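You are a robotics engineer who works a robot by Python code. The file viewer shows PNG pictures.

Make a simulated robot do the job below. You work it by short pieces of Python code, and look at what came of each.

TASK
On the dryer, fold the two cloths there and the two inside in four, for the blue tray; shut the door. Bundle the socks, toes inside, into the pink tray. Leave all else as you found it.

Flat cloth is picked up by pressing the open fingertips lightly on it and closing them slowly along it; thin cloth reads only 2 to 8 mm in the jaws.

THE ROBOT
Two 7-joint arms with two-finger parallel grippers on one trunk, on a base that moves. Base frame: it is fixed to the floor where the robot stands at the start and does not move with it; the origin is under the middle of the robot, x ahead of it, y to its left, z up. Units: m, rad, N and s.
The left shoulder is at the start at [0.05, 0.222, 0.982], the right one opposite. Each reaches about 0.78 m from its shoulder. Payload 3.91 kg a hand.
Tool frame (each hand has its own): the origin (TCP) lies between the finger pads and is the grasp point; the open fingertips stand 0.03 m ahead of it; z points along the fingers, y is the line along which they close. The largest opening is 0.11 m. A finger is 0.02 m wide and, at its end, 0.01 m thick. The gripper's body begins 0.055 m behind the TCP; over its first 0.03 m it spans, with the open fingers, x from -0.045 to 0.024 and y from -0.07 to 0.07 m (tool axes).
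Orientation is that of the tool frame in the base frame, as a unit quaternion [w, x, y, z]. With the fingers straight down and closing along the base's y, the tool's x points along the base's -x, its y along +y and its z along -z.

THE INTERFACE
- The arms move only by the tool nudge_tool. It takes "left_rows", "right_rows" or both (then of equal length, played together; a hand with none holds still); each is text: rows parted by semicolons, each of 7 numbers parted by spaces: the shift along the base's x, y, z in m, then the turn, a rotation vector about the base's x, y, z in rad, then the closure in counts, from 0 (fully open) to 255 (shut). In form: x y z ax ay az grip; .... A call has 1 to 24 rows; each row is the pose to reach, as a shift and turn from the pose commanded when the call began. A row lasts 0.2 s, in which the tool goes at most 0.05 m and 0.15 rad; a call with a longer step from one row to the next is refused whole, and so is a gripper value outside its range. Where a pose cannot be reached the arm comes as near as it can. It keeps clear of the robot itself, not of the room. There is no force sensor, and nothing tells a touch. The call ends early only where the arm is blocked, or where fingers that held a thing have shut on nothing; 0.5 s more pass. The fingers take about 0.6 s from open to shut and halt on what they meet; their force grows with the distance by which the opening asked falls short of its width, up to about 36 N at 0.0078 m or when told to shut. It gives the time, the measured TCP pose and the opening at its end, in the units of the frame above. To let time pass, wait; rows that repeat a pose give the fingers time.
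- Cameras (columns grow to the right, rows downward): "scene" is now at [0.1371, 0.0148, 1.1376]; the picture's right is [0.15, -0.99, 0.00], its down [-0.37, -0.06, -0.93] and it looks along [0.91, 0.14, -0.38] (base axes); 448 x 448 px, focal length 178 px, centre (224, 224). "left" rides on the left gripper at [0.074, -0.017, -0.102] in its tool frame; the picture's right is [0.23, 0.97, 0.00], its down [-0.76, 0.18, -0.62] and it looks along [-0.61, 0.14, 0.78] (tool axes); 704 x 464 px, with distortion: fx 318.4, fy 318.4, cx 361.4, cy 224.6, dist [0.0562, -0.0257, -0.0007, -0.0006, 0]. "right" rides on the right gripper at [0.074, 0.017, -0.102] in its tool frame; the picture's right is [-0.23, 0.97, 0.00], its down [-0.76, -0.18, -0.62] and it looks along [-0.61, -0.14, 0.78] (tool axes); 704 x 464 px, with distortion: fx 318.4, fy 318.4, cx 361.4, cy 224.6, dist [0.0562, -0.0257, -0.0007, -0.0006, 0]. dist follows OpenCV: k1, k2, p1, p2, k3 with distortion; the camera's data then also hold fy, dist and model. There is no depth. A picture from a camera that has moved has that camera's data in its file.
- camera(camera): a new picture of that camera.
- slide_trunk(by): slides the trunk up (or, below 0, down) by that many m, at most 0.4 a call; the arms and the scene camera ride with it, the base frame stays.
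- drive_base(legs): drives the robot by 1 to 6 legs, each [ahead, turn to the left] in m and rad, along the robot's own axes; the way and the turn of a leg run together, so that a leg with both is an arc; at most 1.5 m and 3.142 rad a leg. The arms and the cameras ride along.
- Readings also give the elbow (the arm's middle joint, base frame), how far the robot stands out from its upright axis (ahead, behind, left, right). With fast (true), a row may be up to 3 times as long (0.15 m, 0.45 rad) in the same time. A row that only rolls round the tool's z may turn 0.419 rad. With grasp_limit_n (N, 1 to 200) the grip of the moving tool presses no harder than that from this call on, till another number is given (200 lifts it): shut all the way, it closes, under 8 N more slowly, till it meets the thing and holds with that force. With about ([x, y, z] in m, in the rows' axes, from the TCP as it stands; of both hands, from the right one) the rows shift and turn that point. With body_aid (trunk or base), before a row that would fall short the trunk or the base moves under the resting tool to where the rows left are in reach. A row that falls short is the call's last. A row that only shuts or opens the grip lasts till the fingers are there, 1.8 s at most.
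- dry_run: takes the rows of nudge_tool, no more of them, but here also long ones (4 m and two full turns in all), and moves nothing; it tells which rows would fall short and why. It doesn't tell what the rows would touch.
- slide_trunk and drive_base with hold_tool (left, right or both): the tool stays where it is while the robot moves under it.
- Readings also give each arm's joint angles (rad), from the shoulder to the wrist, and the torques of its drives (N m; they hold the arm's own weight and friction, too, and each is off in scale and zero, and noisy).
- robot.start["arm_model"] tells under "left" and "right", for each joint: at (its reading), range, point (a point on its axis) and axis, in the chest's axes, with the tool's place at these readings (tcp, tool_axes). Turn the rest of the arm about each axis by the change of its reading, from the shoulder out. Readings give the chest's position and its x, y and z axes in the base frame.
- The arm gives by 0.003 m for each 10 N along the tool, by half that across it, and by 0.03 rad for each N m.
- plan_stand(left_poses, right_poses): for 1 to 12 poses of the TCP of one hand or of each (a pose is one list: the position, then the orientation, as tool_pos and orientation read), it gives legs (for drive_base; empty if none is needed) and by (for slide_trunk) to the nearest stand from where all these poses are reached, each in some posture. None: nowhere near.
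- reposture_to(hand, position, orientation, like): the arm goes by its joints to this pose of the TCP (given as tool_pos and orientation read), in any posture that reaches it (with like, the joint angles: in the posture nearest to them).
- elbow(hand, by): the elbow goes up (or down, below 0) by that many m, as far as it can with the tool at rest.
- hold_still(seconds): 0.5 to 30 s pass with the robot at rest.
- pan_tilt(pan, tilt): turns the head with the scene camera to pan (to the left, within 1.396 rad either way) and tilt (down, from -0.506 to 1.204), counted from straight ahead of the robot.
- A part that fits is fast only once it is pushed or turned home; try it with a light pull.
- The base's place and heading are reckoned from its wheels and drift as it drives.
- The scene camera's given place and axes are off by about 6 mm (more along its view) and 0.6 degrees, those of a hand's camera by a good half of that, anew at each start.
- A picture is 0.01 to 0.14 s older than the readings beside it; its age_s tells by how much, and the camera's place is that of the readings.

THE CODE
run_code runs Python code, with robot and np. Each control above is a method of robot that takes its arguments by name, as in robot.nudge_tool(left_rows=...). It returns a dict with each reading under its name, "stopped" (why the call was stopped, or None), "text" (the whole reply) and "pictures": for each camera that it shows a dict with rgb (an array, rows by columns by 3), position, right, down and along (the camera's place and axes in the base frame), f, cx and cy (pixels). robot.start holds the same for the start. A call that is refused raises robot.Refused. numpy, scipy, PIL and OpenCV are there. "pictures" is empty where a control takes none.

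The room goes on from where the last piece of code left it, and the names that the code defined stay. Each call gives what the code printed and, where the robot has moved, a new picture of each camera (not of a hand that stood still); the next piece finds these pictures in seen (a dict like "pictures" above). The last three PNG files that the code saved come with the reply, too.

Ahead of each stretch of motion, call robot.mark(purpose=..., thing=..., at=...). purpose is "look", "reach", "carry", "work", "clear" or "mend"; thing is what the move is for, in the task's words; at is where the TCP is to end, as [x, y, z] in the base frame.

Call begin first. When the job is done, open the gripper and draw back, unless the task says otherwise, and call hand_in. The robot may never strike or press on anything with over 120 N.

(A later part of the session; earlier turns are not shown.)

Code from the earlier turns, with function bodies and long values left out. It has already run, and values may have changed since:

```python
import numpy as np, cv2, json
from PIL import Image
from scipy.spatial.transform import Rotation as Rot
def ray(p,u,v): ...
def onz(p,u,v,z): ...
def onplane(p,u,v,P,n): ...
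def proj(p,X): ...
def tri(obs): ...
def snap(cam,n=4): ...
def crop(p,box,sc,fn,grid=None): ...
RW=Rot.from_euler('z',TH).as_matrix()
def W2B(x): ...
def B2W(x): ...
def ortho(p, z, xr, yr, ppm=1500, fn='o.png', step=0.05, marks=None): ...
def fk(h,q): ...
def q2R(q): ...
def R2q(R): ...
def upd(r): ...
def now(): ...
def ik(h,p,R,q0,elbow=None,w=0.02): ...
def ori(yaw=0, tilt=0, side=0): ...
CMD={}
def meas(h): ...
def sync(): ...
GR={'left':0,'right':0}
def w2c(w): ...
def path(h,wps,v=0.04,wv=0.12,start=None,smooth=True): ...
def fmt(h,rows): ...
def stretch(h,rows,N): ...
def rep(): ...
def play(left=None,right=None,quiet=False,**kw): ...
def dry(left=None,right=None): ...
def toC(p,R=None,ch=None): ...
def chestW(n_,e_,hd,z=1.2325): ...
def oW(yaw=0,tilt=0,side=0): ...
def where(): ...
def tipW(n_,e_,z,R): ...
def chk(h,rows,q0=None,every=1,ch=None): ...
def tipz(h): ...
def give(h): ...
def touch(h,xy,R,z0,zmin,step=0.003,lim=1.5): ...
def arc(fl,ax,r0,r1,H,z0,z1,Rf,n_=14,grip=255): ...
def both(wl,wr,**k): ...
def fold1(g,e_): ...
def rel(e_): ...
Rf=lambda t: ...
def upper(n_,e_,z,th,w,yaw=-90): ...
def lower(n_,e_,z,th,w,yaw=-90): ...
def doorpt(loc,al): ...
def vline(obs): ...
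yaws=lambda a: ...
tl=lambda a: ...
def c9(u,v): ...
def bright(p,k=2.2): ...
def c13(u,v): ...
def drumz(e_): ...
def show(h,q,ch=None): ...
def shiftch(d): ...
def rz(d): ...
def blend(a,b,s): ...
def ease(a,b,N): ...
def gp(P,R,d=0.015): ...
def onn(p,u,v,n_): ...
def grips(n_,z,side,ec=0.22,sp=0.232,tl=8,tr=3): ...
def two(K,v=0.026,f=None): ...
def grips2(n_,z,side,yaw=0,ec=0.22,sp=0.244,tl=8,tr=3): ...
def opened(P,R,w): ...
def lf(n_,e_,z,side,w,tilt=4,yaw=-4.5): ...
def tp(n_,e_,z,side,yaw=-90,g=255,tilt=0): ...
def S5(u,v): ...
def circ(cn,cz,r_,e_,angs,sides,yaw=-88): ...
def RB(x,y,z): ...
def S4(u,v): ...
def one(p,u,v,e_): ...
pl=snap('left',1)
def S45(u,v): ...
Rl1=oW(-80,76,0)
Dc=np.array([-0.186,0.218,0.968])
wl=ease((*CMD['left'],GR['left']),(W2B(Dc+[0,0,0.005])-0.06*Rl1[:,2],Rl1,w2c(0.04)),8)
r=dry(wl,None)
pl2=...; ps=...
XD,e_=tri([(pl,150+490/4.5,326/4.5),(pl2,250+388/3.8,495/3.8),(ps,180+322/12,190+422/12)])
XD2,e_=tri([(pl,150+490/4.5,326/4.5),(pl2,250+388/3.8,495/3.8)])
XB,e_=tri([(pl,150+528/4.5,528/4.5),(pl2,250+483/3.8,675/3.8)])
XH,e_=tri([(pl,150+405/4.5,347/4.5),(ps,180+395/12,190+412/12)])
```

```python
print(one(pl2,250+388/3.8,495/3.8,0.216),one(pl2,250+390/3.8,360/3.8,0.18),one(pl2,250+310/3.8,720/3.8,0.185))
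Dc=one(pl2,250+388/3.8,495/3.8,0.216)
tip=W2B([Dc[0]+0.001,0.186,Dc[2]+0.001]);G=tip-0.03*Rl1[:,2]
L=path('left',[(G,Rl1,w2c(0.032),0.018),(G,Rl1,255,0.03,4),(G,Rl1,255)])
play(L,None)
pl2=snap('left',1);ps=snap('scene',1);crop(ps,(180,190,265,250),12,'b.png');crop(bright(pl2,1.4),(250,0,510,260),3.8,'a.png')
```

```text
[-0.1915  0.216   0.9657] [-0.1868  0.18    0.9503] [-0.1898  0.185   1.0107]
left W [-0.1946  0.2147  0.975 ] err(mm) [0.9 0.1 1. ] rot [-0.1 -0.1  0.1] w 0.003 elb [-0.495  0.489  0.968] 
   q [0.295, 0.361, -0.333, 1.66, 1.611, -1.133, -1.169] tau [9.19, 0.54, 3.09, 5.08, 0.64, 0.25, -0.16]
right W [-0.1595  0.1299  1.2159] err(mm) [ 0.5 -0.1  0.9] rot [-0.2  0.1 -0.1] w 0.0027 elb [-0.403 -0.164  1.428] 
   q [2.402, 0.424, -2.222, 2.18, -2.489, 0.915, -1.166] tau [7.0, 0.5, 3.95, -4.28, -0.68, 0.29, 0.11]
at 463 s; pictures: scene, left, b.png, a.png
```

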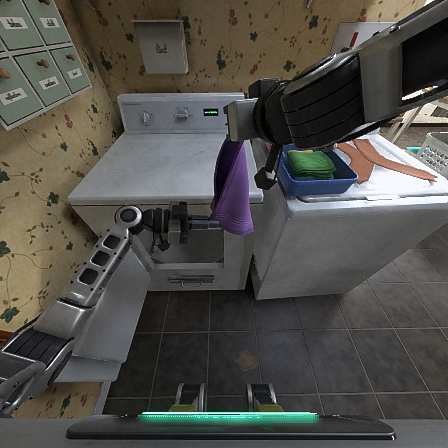

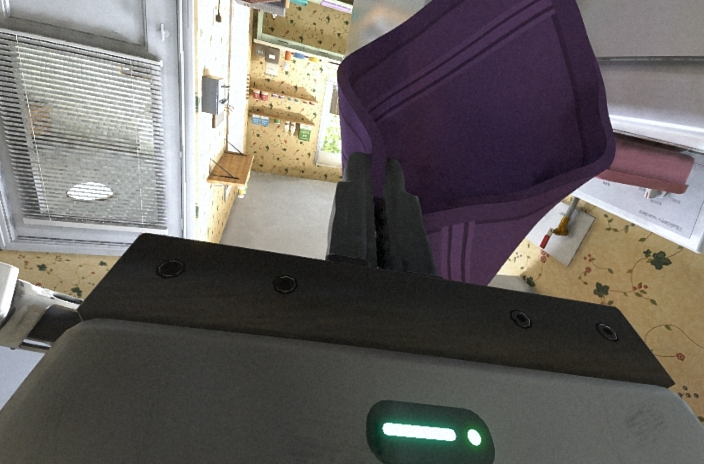

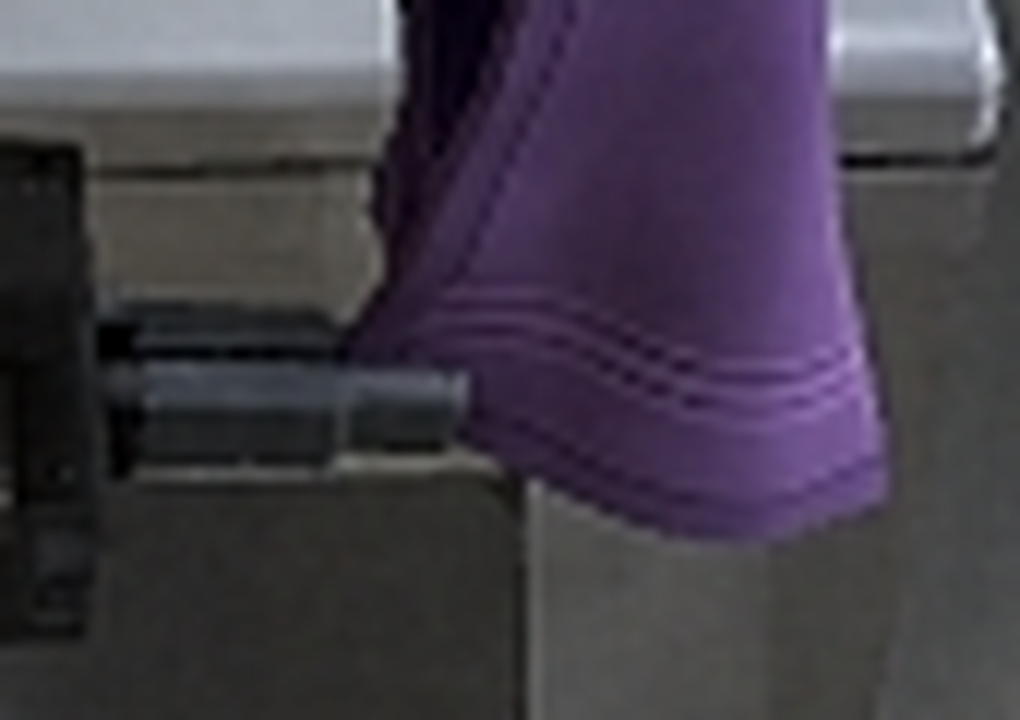

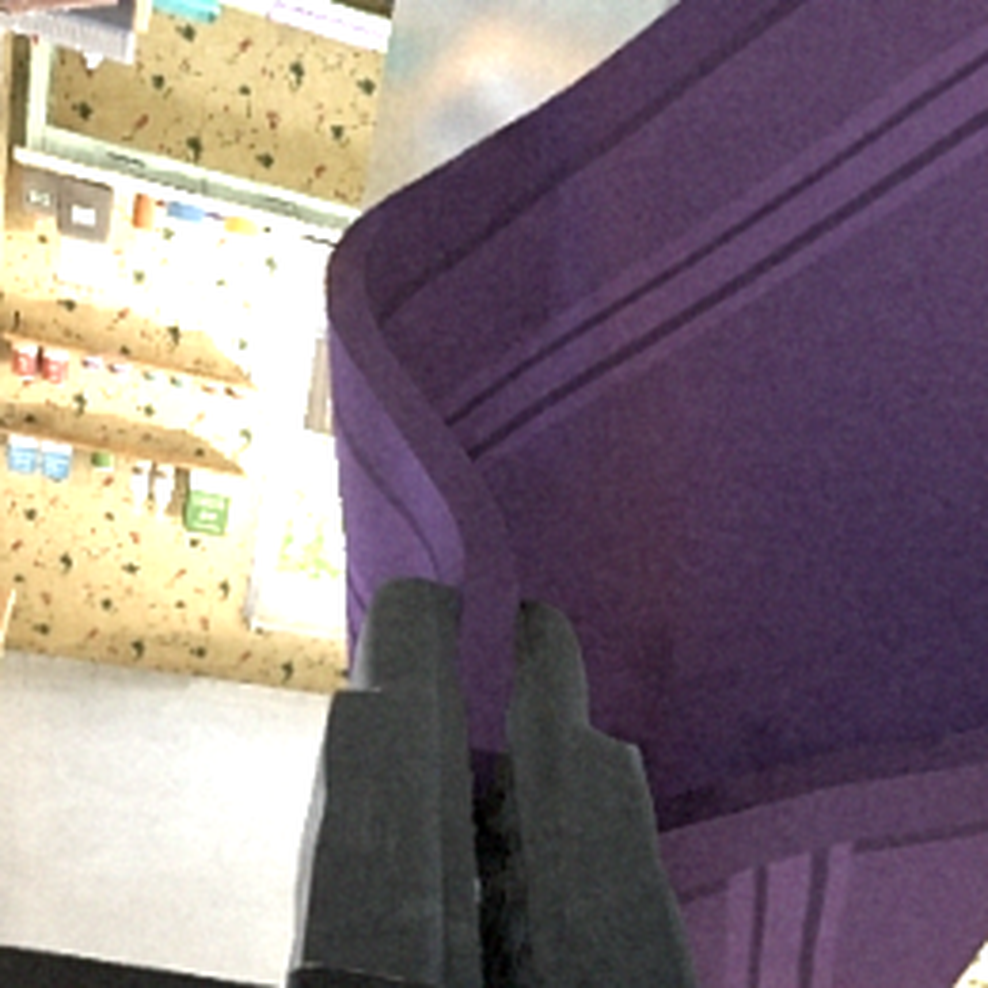

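```python
Pr0,Rr0=CMD['right'];Pl0,Rl0=CMD['left']
gr0=B2W(gp(Pr0,Rr0));gl0=B2W(gp(Pl0,Rl0,0.012));print(gr0,gl0,np.linalg.norm(gr0-gl0))
gr1=np.array([-0.13,0.105,1.06]);gl1=np.array([-0.13,0.357,1.06])
N=22;wl=[];wr=[]
v0=gl0-gr0;v1=gl1-gr1
for i in range(1,N+1):
    s=0.5-0.5*np.cos(np.pi*i/N);s=0.6*s+0.4*i/N
    g_r=gr0+(gr1-gr0)*s;v=v0/np.linalg.norm(v0)*(1-s)+v1/np.linalg.norm(v1)*s
    v=v/np.linalg.norm(v)*(np.linalg.norm(v0)*(1-s)+np.linalg.norm(v1)*s-0.012*np.sin(np.pi*s))
    Rr=blend((Pr0,Rr0,0),(Pr0,oW(-90,0,22),0),s)[1];Rl=blend((Pl0,Rl0,0),(Pl0,oW(-90,8,22),0),s)[1]
    wr.append((W2B(g_r)-0.015*Rr[:,2],Rr,255));wl.append((W2B(g_r+v)-0.012*Rl[:,2],Rl,255))
chk('left',wl,every=5);chk('right',wr,every=5);r=dry(wl,wr)
print(max(Rot.from_matrix(wr[i+1][1]@wr[i][1].T).magnitude() for i in range(N-1)))
if 'every row' in r['text']:
    robot.mark(purpose='work',thing='purple cloth: spread it by two corners',at=list(wl[-1][0]))
    play(wl,wr)
    ps=snap('scene',1);crop(ps,(120,110,320,310),4.5,'b.png')
```

```text
[-0.1468  0.1343  1.2094] [-0.1935  0.2032  0.971 ] 0.25245514421610815
0 [-0.195  0.219  0.973] [ 0.3   0.38 -0.34  1.67  1.6  -1.14 -1.16] err 0.0000 0.000 elb [-0.5   0.49  0.97]
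5 [-0.187  0.259  0.974] [ 0.35  0.5  -0.35  1.74  1.46 -1.19 -1.05] err 0.0000 0.000 elb [-0.49  0.53  0.99]
10 [-0.169  0.319  1.001] [ 0.51  0.65 -0.4   1.82  1.29 -1.36 -0.91] err 0.0000 0.000 elb [-0.46  0.56  1.03]
15 [-0.149  0.353  1.046] [ 0.77  0.69 -0.52  1.84  1.11 -1.59 -0.81] err 0.0000 0.000 elb [-0.42  0.57  1.07]
20 [-0.136  0.359  1.069] [ 0.93  0.65 -0.65  1.83  0.97 -1.75 -0.78] err 0.0000 0.000 elb [-0.39  0.56  1.1 ]
21 [-0.134  0.359  1.071] [ 0.95  0.64 -0.66  1.82  0.95 -1.76 -0.78] err 0.0000 0.000 elb [-0.39  0.56  1.1 ]
0 [-0.16   0.13   1.212] [ 2.39  0.42 -2.21  2.18 -2.48  0.94 -1.13] err 0.0000 0.000 elb [-0.4  -0.16  1.43]
5 [-0.156  0.126  1.185] [ 2.3   0.35 -2.15  2.11 -2.3   1.08 -0.92] err 0.0000 0.000 elb [-0.38 -0.14  1.41]
10 [-0.15   0.12   1.145] [ 2.17  0.31 -2.07  1.96 -2.03  1.19 -0.64] err 0.0000 0.000 elb [-0.36 -0.13  1.39]
15 [-0.142  0.112  1.104] [ 2.03  0.33 -2.    1.79 -1.8   1.2  -0.41] err 0.0000 0.000 elb [-0.34 -0.13  1.35]
20 [-0.136  0.106  1.077] [ 1.93  0.36 -1.96  1.68 -1.66  1.18 -0.27] err 0.0000 0.000 elb [-0.33 -0.14  1.33]
21 [-0.136  0.105  1.074] [ 1.92  0.37 -1.96  1.67 -1.64  1.17 -0.26] err 0.0000 0.000 elb [-0.33 -0.15  1.32]
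every row is in reach
0.11819368464414079
left W [-0.134   0.3584  1.072 ] err(mm) [ 0.5 -0.2  1. ] rot [ 0.  -0.3 -0.1] w 0.003 elb [-0.385  0.558  1.103] 
   q [0.96, 0.646, -0.679, 1.824, 0.958, -1.756, -0.773] tau [12.45, 1.99, 4.84, 2.11, -0.33, 0.34, -0.16]
right W [-0.1348  0.1049  1.0745] err(mm) [ 0.8 -0.1  0.6] rot [-0.  -0.1 -0.1] w 0.0027 elb [-0.329 -0.148  1.318] 
   q [1.909, 0.374, -1.941, 1.663, -1.653, 1.187, -0.262] tau [8.89, 0.5, 4.68, -2.54, -0.33, -0.06, 0.22]
at 468 s; pictures: scene, right, left, b.png
```

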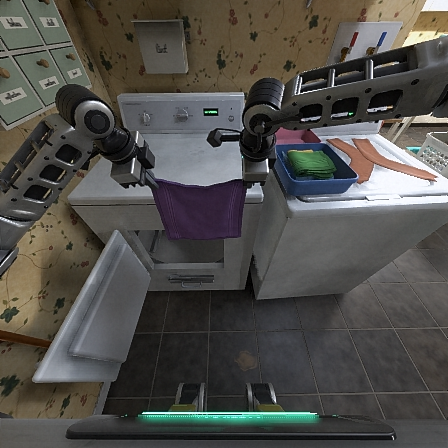

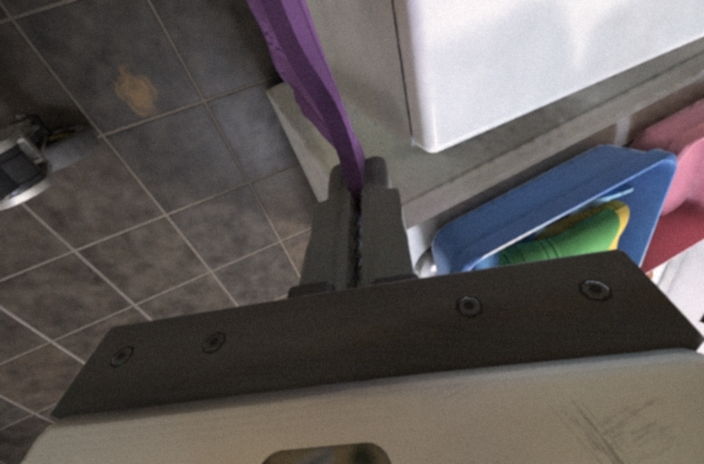

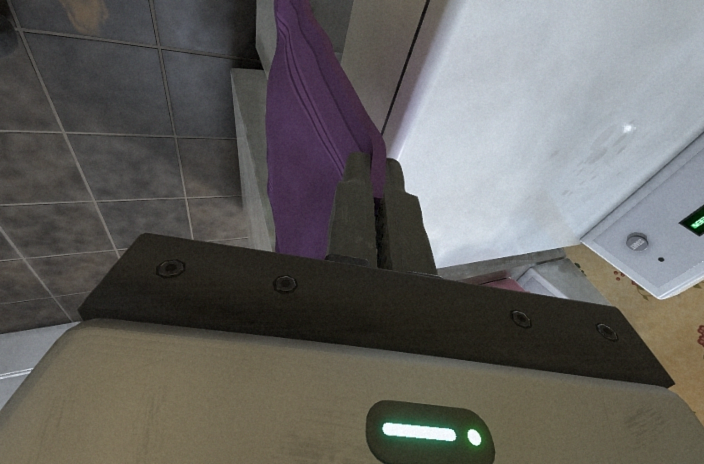

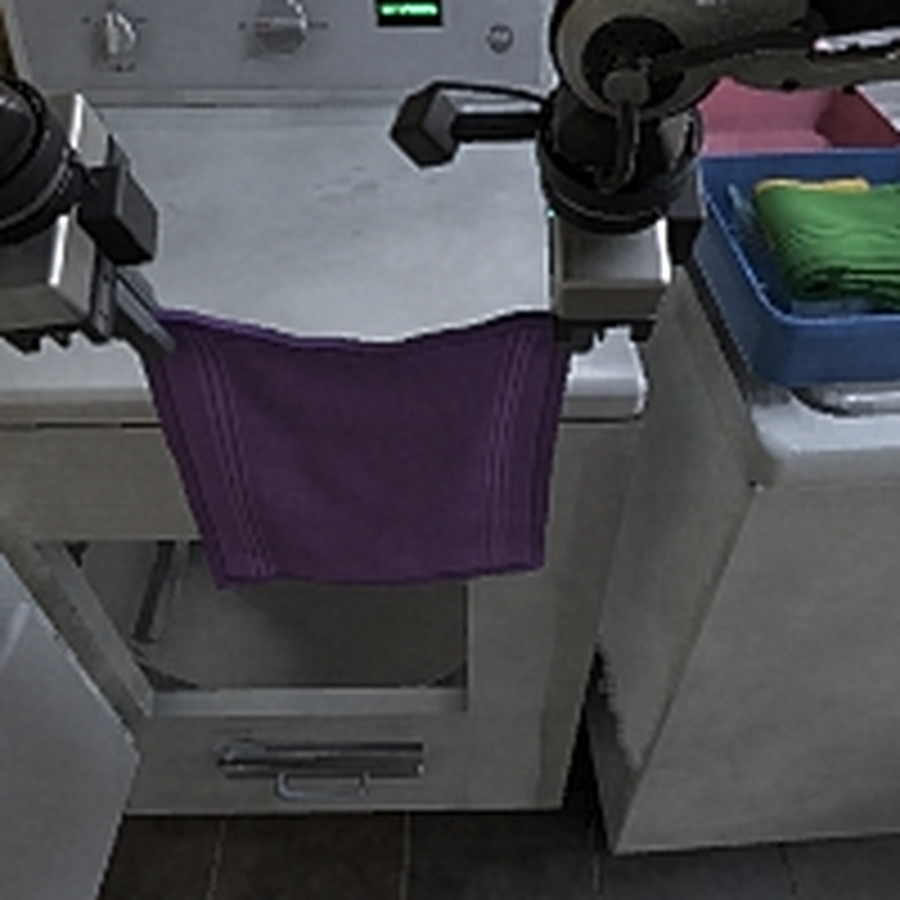

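```python
robot.mark(purpose='carry',thing='purple cloth onto the dryer top',at=list(W2B([0.165,0.355,1.07])))
r=upd(robot.drive_base(legs=[[0.29,0]]));print(r['stopped']);sync();rep();where()
ps=snap('scene',3);ortho(ps,0.925,(-0.08,0.3),(-0.02,0.45),1900,'b.png')
```

```text
None
left W [0.1579 0.3557 1.0716] err(mm) [0. 0. 0.] rot [0. 0. 0.] w 0.003 elb [-0.094  0.554  1.103] 
   q [0.96, 0.646, -0.679, 1.822, 0.96, -1.756, -0.773] tau [11.83, 1.6, 5.21, 2.45, -0.33, 0.15, -0.23]
right W [0.1571 0.1022 1.0745] err(mm) [0. 0. 0.] rot [0. 0. 0.] w 0.0027 elb [-0.037 -0.15   1.319] 
   q [1.911, 0.372, -1.941, 1.663, -1.653, 1.189, -0.26] tau [9.12, 0.82, 4.91, -2.52, -0.18, -0.13, 0.18]
base [-0.3548  0.1627  0.    ] -0.4995524630165925 chest z 1.2308
at 471 s; pictures: scene, right, left, b.png
```

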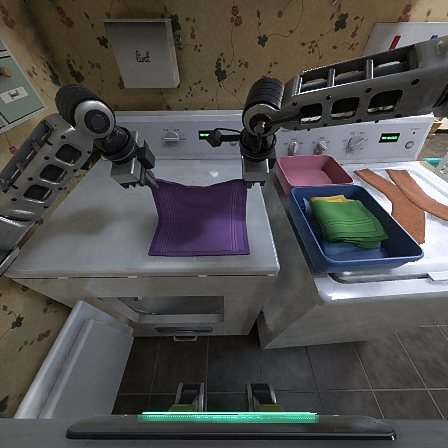

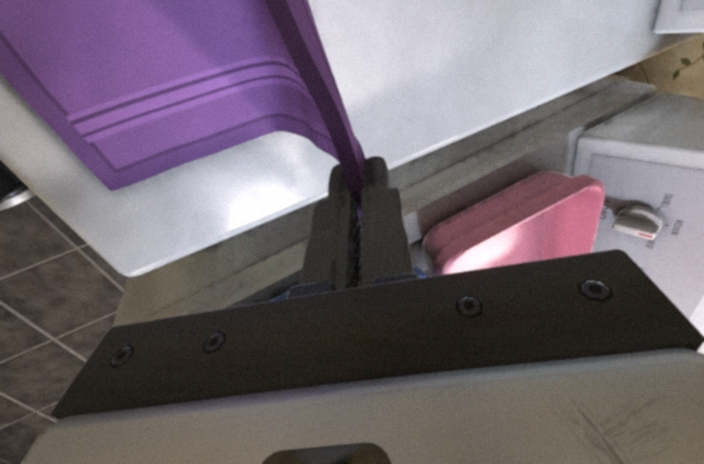

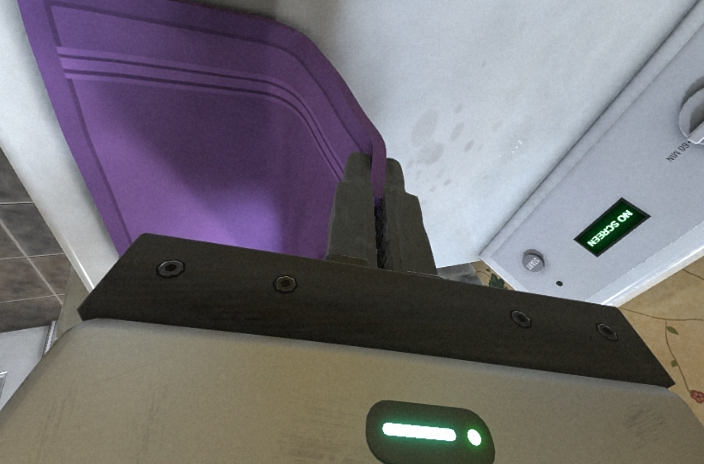

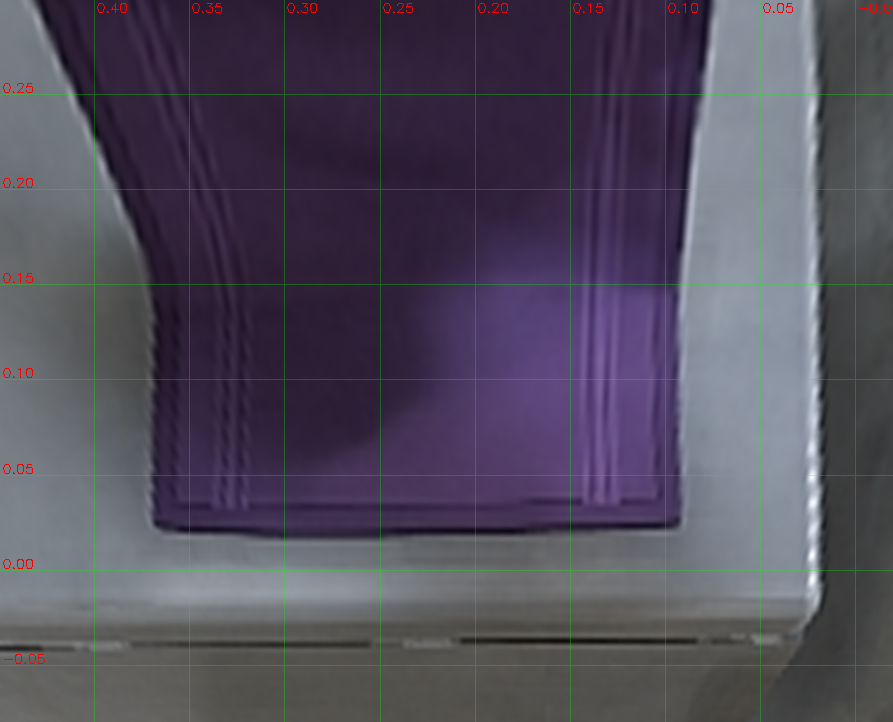

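```python
pl=snap('left',2);pr=snap('right',2)
a=ortho(pl,0.925,(-0.04,0.2),(0.2,0.42),2400,'t.png',step=0.025);a=np.array(Image.open('t.png'))
b=ortho(pr,0.925,(-0.04,0.2),(0.0,0.2),2400,'t.png',step=0.025);b=np.array(Image.open('t.png'))
Image.fromarray(np.hstack([a,b])).save('a.png')
```

```text
at 472 s; pictures: t.png, a.png
```

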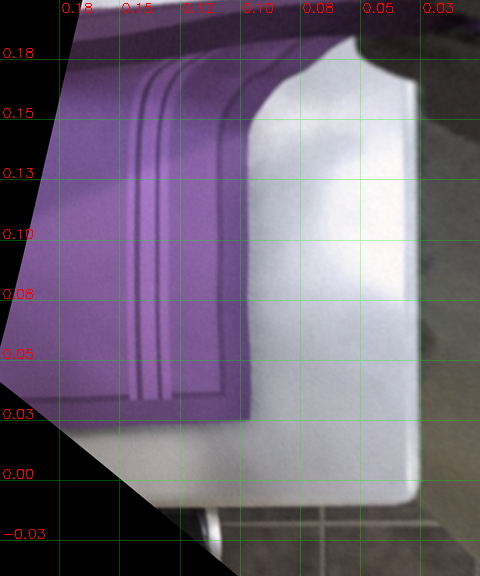

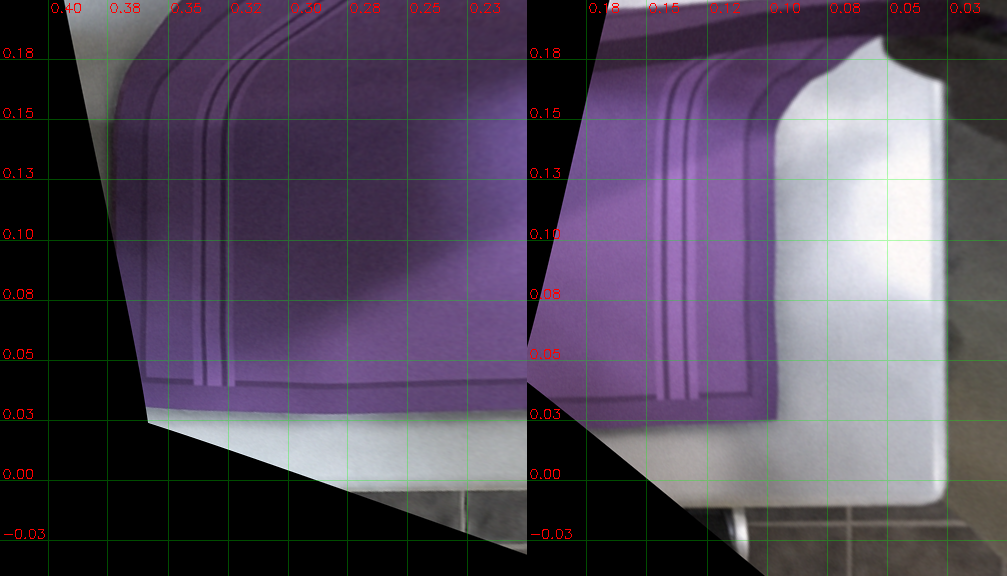

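```python
K=[(0.168,1.045,23,0,0.231,0.253),(0.14,1.032,27,0,0.232,0.254),(0.10,1.008,34,0,0.233,0.255),(0.067,0.978,41,0,0.2335,0.256),(0.0465,0.951,44,0,0.2335,0.256)]
L,Rr=two(K,0.018,grips2)
Pl,Rl=L[-1][:2];Pr,Rr_=Rr[-1][:2]
wl=[(opened(Pl,Rl,0.018),Rl,w2c(0.018),0.03,3),(opened(Pl,Rl,0.018)+RW@np.array([-0.01,0.03,0.004]),Rl,w2c(0.018),0.012),(W2B([0.055,0.395,1.0]),oW(-70,5,24),w2c(0.04),0.03),(W2B([0.095,0.353,1.03]),oW(0,0,-5),w2c(0.056),0.03)]
wr=[(opened(Pr,Rr_,0.018),Rr_,w2c(0.018),0.03,3),(opened(Pr,Rr_,0.018)+RW@np.array([-0.012,-0.03,0.004]),Rr_,w2c(0.018),0.012),(W2B([0.03,0.06,1.025]),oW(-90,0,28),w2c(0.05),0.03),(W2B([0.11,-0.02,1.10]),oW(-90,-5,22),w2c(0.07),0.03),(W2B([0.14,-0.14,1.14]),oW(-90,-8,20),w2c(0.08),0.03)]
La=path('left',wl,wv=0.14,start=L[-1]);Ra_=path('right',wr,wv=0.14,start=Rr[-1])
n_=max(len(La),len(Ra_));La+= [La[-1]]*(n_-len(La));Ra_+=[Ra_[-1]]*(n_-len(Ra_))
chk('left',L+La,every=5);chk('right',Rr+Ra_,every=5);r=dry(L+La,Rr+Ra_)
if 'every row' in r['text']:
    robot.mark(purpose='work',thing='purple cloth: first fold',at=list(L[-1][0]))
    play(L,Rr)
    ps=snap('scene',3);ortho(ps,0.93,(-0.05,0.25),(0.0,0.45),2000,'b.png')
```

```text
0 [0.163 0.359 1.056] [ 0.92  0.66 -0.69  1.81  0.93 -1.7  -0.79] err 0.0000 0.000 elb [-0.1   0.56  1.1 ]
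5 [0.093 0.362 1.018] [ 0.61  0.85 -0.66  2.22  0.71 -1.52 -0.6 ] err 0.0000 0.000 elb [-0.17  0.6   1.07]
10 [0.038 0.363 0.96 ] [ 0.24  0.98 -0.73  2.4   0.25 -1.26 -0.4 ] err 0.0000 0.000 elb [-0.25  0.63  1.06]
15 [0.037 0.383 0.967] [ 0.21  1.08 -0.67  2.42  0.31 -1.2  -0.38] err 0.0000 0.000 elb [-0.26  0.64  1.09]
20 [0.055 0.395 1.   ] [ 0.57  0.85 -0.64  2.26  0.73 -1.78 -0.31] err 0.0000 0.000 elb [-0.18  0.6   1.07]
25 [0.075 0.374 1.015] [ 0.78  0.68 -0.68  2.02  0.92 -2.    0.27] err 0.0000 0.000 elb [-0.12  0.56  1.07]
30 [0.095 0.353 1.03 ] [ 0.92  0.62 -0.71  1.78  1.16 -2.    0.85] err 0.0000 0.000 elb [-0.09  0.55  1.09]
0 [0.162 0.105 1.059] [ 1.89  0.32 -1.97  1.63 -1.7   1.19 -0.24] err 0.0000 0.000 elb [-0.03 -0.14  1.31]
5 [0.092 0.106 1.02 ] [ 1.87  0.34 -2.07  2.03 -2.11  1.24  0.26] err 0.0000 0.000 elb [-0.03 -0.14  1.31]
10 [0.036 0.106 0.962] [ 1.7   0.24 -2.21  2.2  -2.52  1.46  0.64] err 0.0000 0.000 elb [-0.01 -0.11  1.26]
15 [0.033 0.086 0.969] [ 1.73  0.3  -2.23  2.26 -2.54  1.45  0.64] err 0.0000 0.000 elb [-0.02 -0.13  1.27]
20 [0.046 0.044 1.04 ] [ 1.99  0.64 -2.09  2.26 -1.98  1.17  0.15] err 0.0000 0.000 elb [-0.07 -0.22  1.32]
25 [ 0.116 -0.044  1.108] [ 2.09  0.92 -2.03  1.97 -1.58  1.14 -0.51] err 0.0000 0.000 elb [-0.13 -0.28  1.32]
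30 [ 0.14 -0.14  1.14] [ 2.12  1.09 -2.    1.75 -1.41  1.23 -0.92] err 0.0000 0.000 elb [-0.17 -0.31  1.3 ]
every row is in reach
left W [0.0385 0.3626 0.9598] err(mm) [ 0.3 -0.1  0.3] rot [-0.   0.2 -0.3] w 0.003 elb [-0.245  0.626  1.064] 
   q [0.248, 0.983, -0.735, 2.395, 0.258, -1.251, -0.396] tau [5.82, 4.23, 3.86, 3.82, -0.75, 0.2, -0.18]
right W [0.0351 0.1063 0.9619] err(mm) [-1.   0.3  0.1] rot [-0.2  0.2 -0.2] w 0.0027 elb [-0.014 -0.109  1.262] 
   q [1.714, 0.218, -2.227, 2.196, -2.508, 1.452, 0.66] tau [7.11, 0.26, 3.82, 1.36, -0.57, 0.6, 0.18]
at 475 s; pictures: scene, right, left, b.png
```

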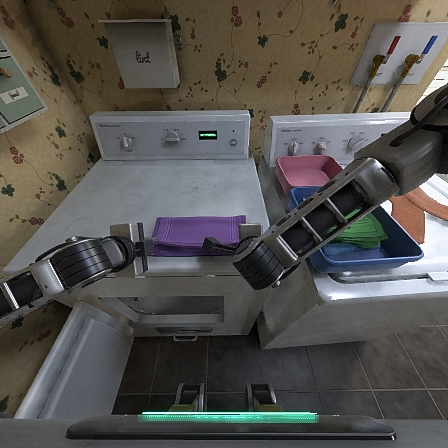

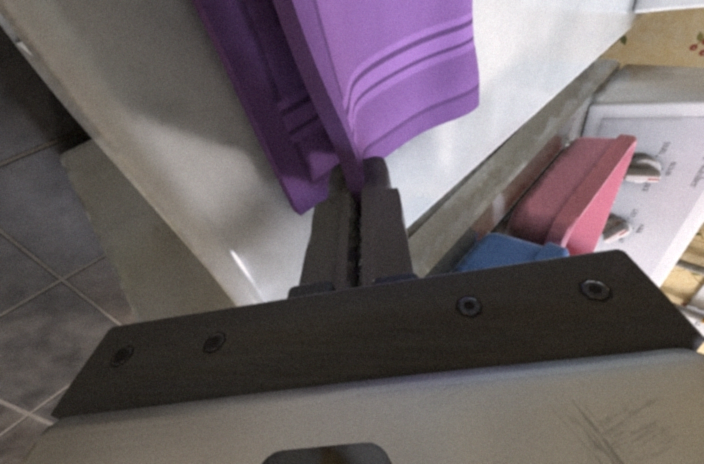

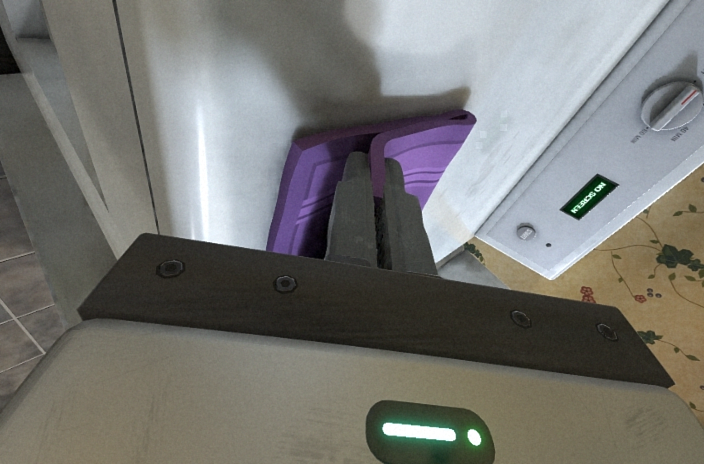

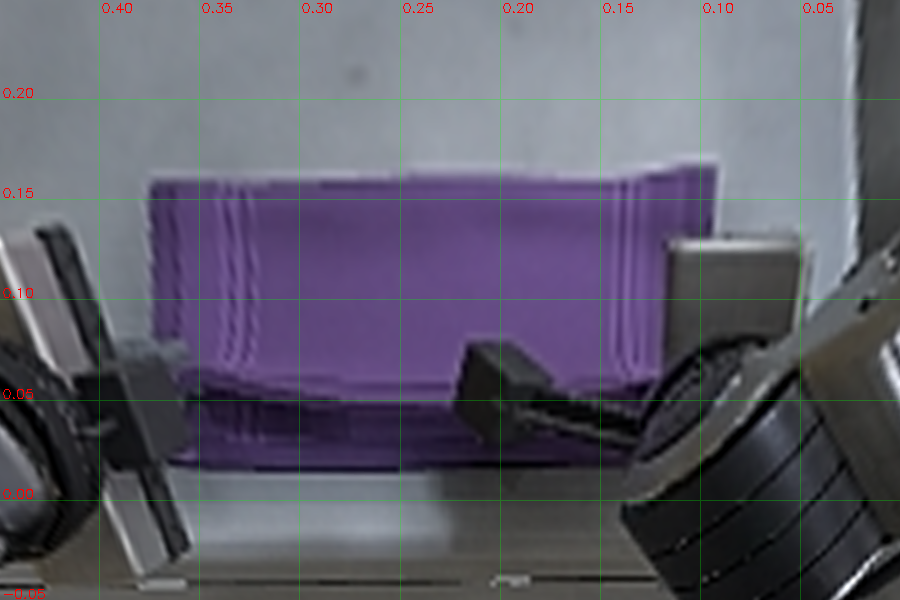

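```python
robot.mark(purpose='clear',thing='purple cloth',at=list(La[6][0]))
play(La[:7],Ra_[:7],quiet=True)
robot.mark(purpose='reach',thing='left end of the purple cloth',at=list(W2B([0.095,0.35,0.955])))
play(La[7:],Ra_[7:])
ps=snap('scene',3);ortho(ps,0.93,(-0.05,0.25),(0.0,0.45),2000,'b.png')
pl=snap('left',2);ortho(pl,0.93,(-0.0,0.25),(0.15,0.45),3000,'a.png',step=0.025)
prT2=snap('right',3)
```

```text
left W [0.0939 0.3526 1.0309] err(mm) [-1.1 -0.4  0.9] rot [0.3 0.  0. ] w 0.0559 elb [-0.091  0.574  1.138] 
   q [1.112, 0.74, -0.991, 1.784, 1.34, -1.817, 0.92] tau [11.42, 1.18, 5.95, 1.72, -0.12, -0.12, -0.11]
right W [ 0.1388 -0.14    1.14  ] err(mm) [-1.2 -0.   0. ] rot [-0.2 -0.2  0.1] w 0.0807 elb [-0.175 -0.313  1.313] 
   q [2.187, 1.08, -2.079, 1.763, -1.386, 1.197, -0.925] tau [6.88, -4.11, 5.17, -2.2, -0.06, -0.35, 0.1]
at 481 s; pictures: scene, right, left, b.png, a.png
```

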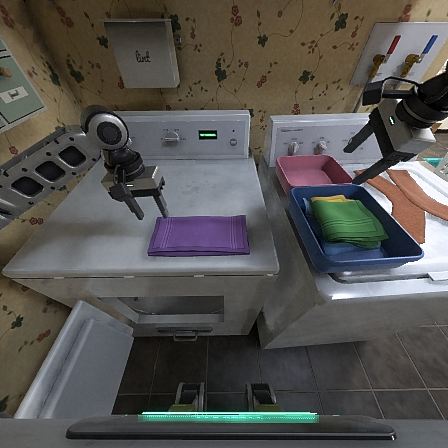

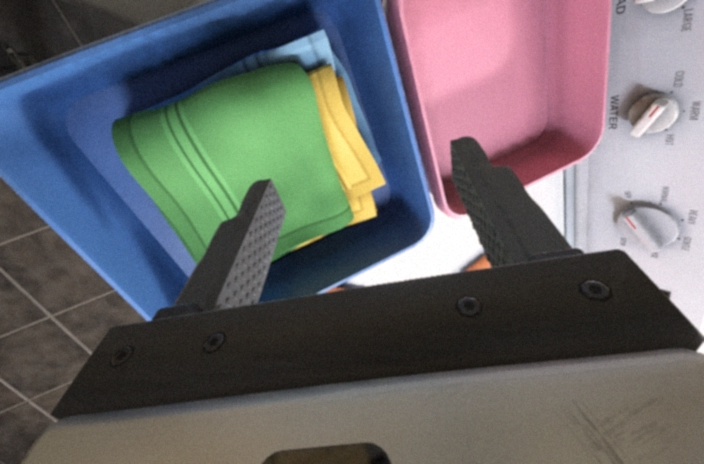

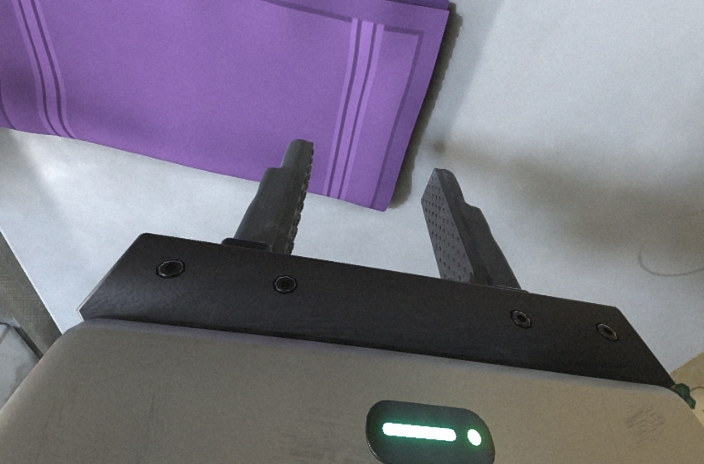

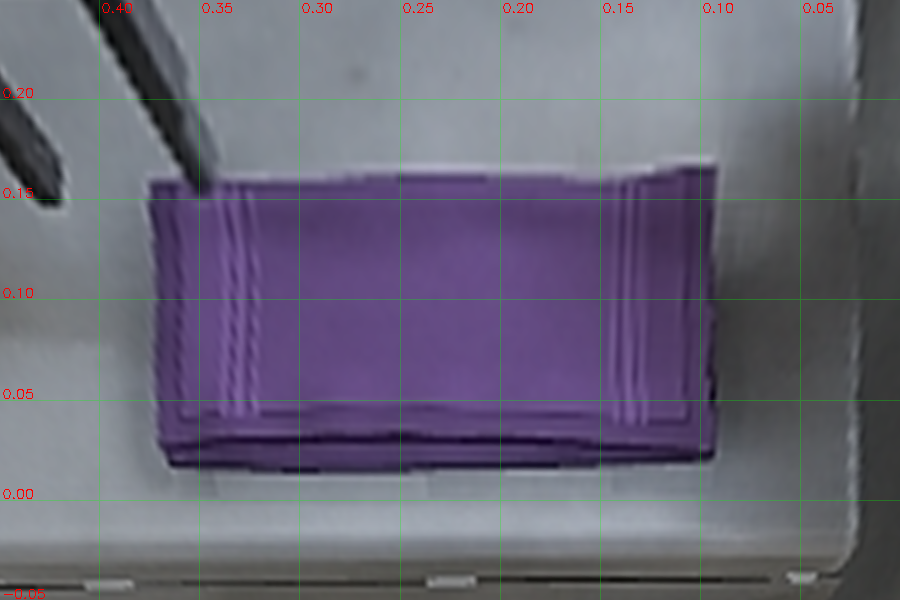

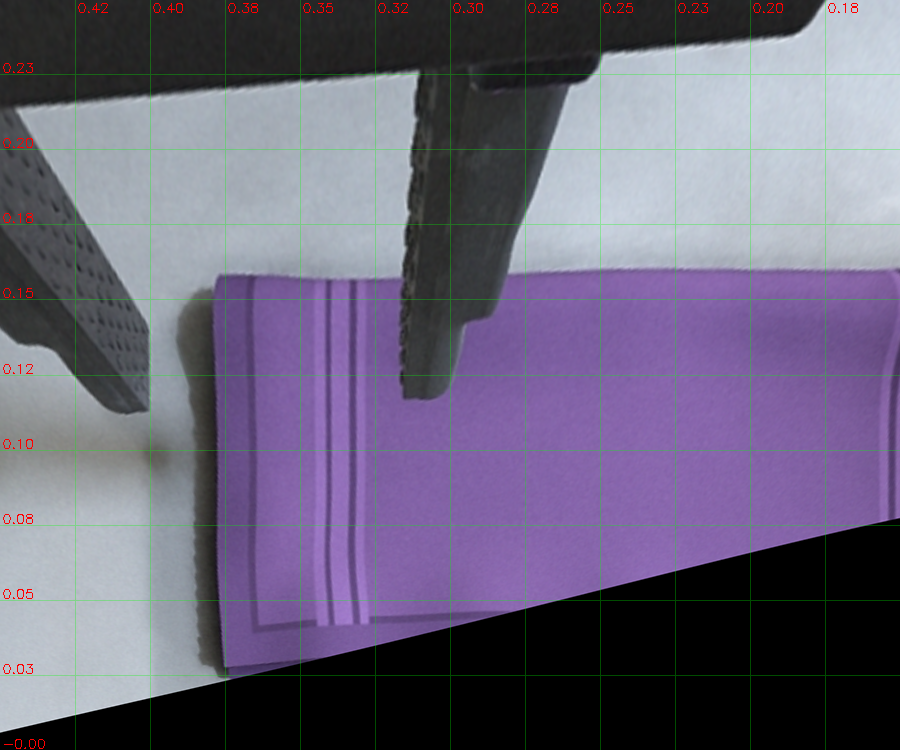

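```python
R2=oW(0,0,-6);xy=(0.09,0.355)
play(left=path('left',[(tipW(*xy,0.94,R2),R2,w2c(0.056),0.03),(tipW(*xy,0.9215,R2),R2,w2c(0.056),0.007)]),quiet=True);print(give('left'),tipz('left'))
if 1.0<give('left')<5.5:
    P=tipW(*xy,0.9205,R2)
    play(left=path('left',[(P,R2,245,0.03,10),(P,R2,255,0.03,2)]))
ps=snap('scene',3);ortho(ps,0.93,(-0.05,0.25),(0.0,0.45),2000,'b.png')
```

```text
2.164343138951974 0.9236556955260804
left W [0.0894 0.3578 0.9551] err(mm) [-0.6 -0.4  4.8] rot [-0.4  0.  -0.5] w 0.0084 elb [-0.113  0.581  1.108] 
   q [0.951, 0.773, -1.031, 1.765, 1.232, -1.637, 0.848] tau [7.9, 2.46, 2.86, 0.98, -0.23, -0.35, -0.03]
right W [ 0.1382 -0.1404  1.1403] err(mm) [-1.8 -0.4  0.3] rot [-0.2 -0.2  0.1] w 0.0807 elb [-0.175 -0.313  1.313] 
   q [2.187, 1.08, -2.079, 1.763, -1.386, 1.197, -0.925] tau [6.89, -3.7, 5.18, -1.87, -0.09, -0.44, 0.14]
at 491 s; pictures: scene, left, b.png
```

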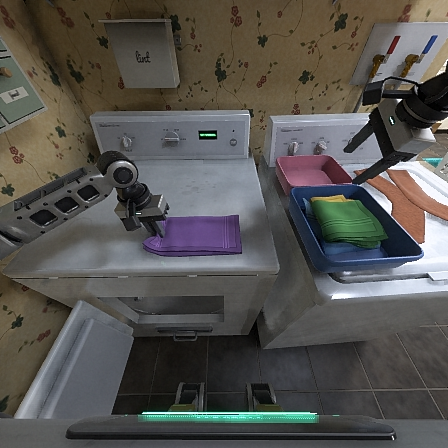

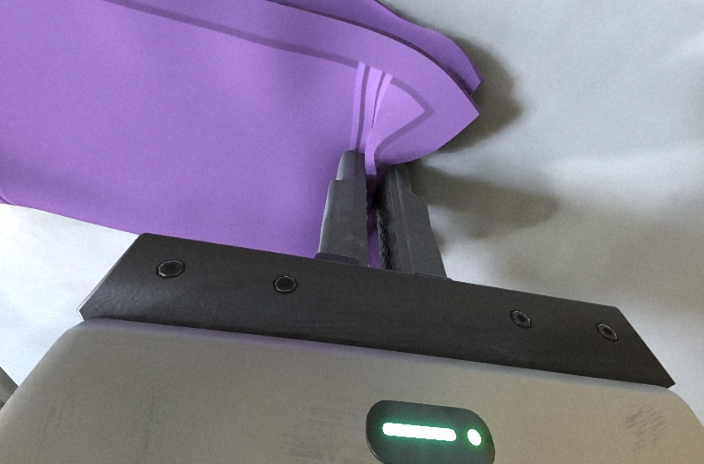

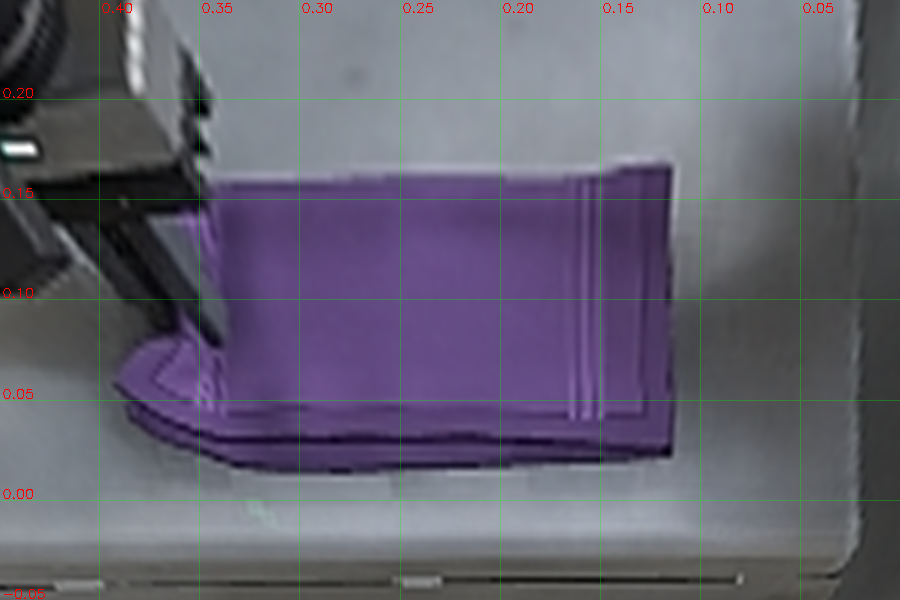

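```python
ax=np.array([0.01,-1.0]);fl=np.array([0.09,0.355])+ax*0.0995
w=arc(fl,ax,0.0995,0.0995,0.062,0.926,0.942,lambda t:oW(0,4*t,-6+36*t),n_=16)
L=path('left',w);chk('left',L,every=5);r=dry(L,None)
if 'every row' in r['text']:
    robot.mark(purpose='work',thing='purple cloth: second fold',at=list(L[-1][0]))
    play(L,None)
    ps=snap('scene',3);ortho(ps,0.935,(-0.05,0.25),(0.0,0.45),2000,'b.png')
```

```text
0 [0.09  0.355 0.969] [ 0.99  0.75 -1.04  1.78  1.22 -1.7   0.89] err 0.0000 0.000 elb [-0.11  0.58  1.11]
5 [0.09  0.29  1.019] [ 1.17  0.49 -1.13  1.74  1.17 -1.96  1.1 ] err 0.0000 0.000 elb [-0.05  0.51  1.13]
10 [0.09  0.191 1.017] [ 1.34  0.12 -1.38  1.45  1.18 -2.    1.27] err 0.0000 0.000 elb [-0.01  0.4   1.17]
15 [0.09  0.141 0.968] [ 1.31 -0.17 -1.55  1.09  1.09 -1.98  1.25] err 0.0000 0.000 elb [-0.02  0.31  1.16]
every row is in reach
left W [0.0891 0.1408 0.9689] err(mm) [-1.1 -0.2  1. ] rot [-0.   0.1 -0.4] w 0.0051 elb [-0.017  0.31   1.205] 
   q [1.492, -0.19, -1.834, 1.098, 1.414, -1.801, 1.314] tau [14.16, -0.34, 4.22, 0.08, -0.36, -0.6, -0.2]
right W [ 0.1386 -0.1401  1.1402] err(mm) [-1.4 -0.1  0.2] rot [-0.2 -0.2  0.1] w 0.0807 elb [-0.175 -0.313  1.315] 
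   q [2.182, 1.08, -2.082, 1.766, -1.391, 1.19, -0.923] tau [7.18, -3.56, 5.13, -1.83, -0.08, -0.48, 0.13]
at 495 s; pictures: scene, left, b.png
```

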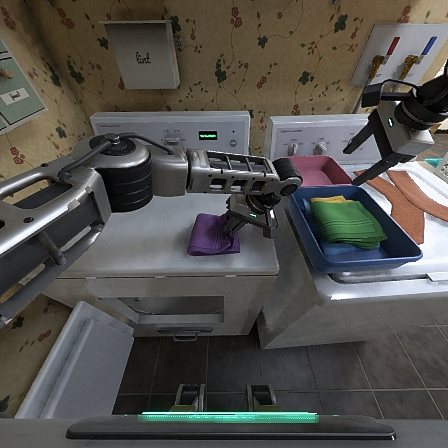

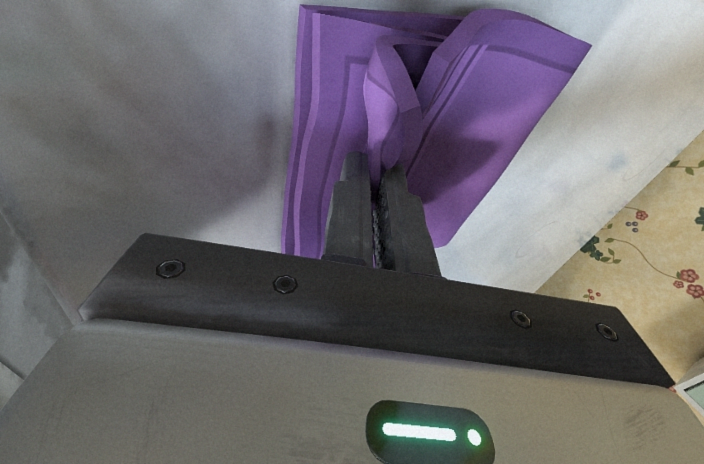

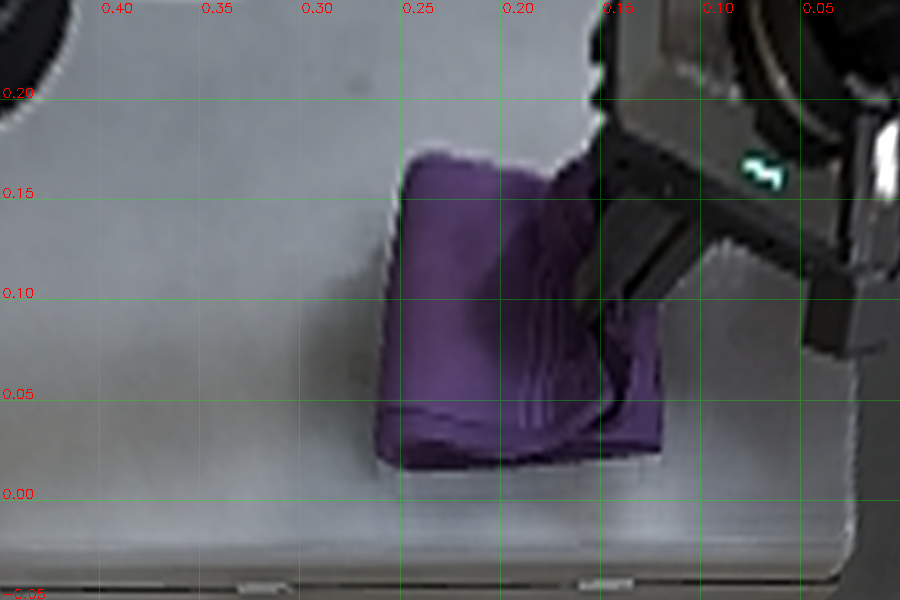

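```python
w=[lf(0.092,0.166,0.946,20,0.035,4,0)+(0.03,3),lf(0.092,0.154,0.944,10,0.05,4,0)+(0.01,2),lf(0.092,0.102,0.942,8,0.05,4,0)+(0.009,),lf(0.092,0.092,0.985,8,0.05,4,0)+(0.03,)]
L=path('left',w);r=dry(L,None)
if 'every row' in r['text']:
    robot.mark(purpose='work',thing='purple cloth: stroke the hem flat',at=list(L[-2][0]))
    play(L,None)
    ps=snap('scene',3);ortho(ps,0.935,(-0.05,0.25),(0.0,0.45),2000,'b.png')
    pl=snap('left',3);crop(pl,(360,0,704,280),2.8,'a.png')
```

```text
every row is in reach
left W [0.0891 0.0628 1.0116] err(mm) [-1.  -0.3  0.4] rot [ 0.3 -0.2  0.1] w 0.05 elb [-0.016  0.309  1.218] 
   q [1.527, -0.192, -1.63, 1.115, 1.45, -1.63, 1.319] tau [13.46, -0.99, 5.42, -0.05, -0.25, -0.24, -0.17]
right W [ 0.1388 -0.14    1.1401] err(mm) [-1.2 -0.   0.1] rot [-0.2 -0.2  0.1] w 0.0807 elb [-0.175 -0.313  1.313] 
   q [2.185, 1.08, -2.08, 1.765, -1.388, 1.196, -0.925] tau [7.04, -3.6, 5.29, -1.72, -0.08, -0.42, 0.13]
at 498 s; pictures: scene, left, b.png, a.png
```

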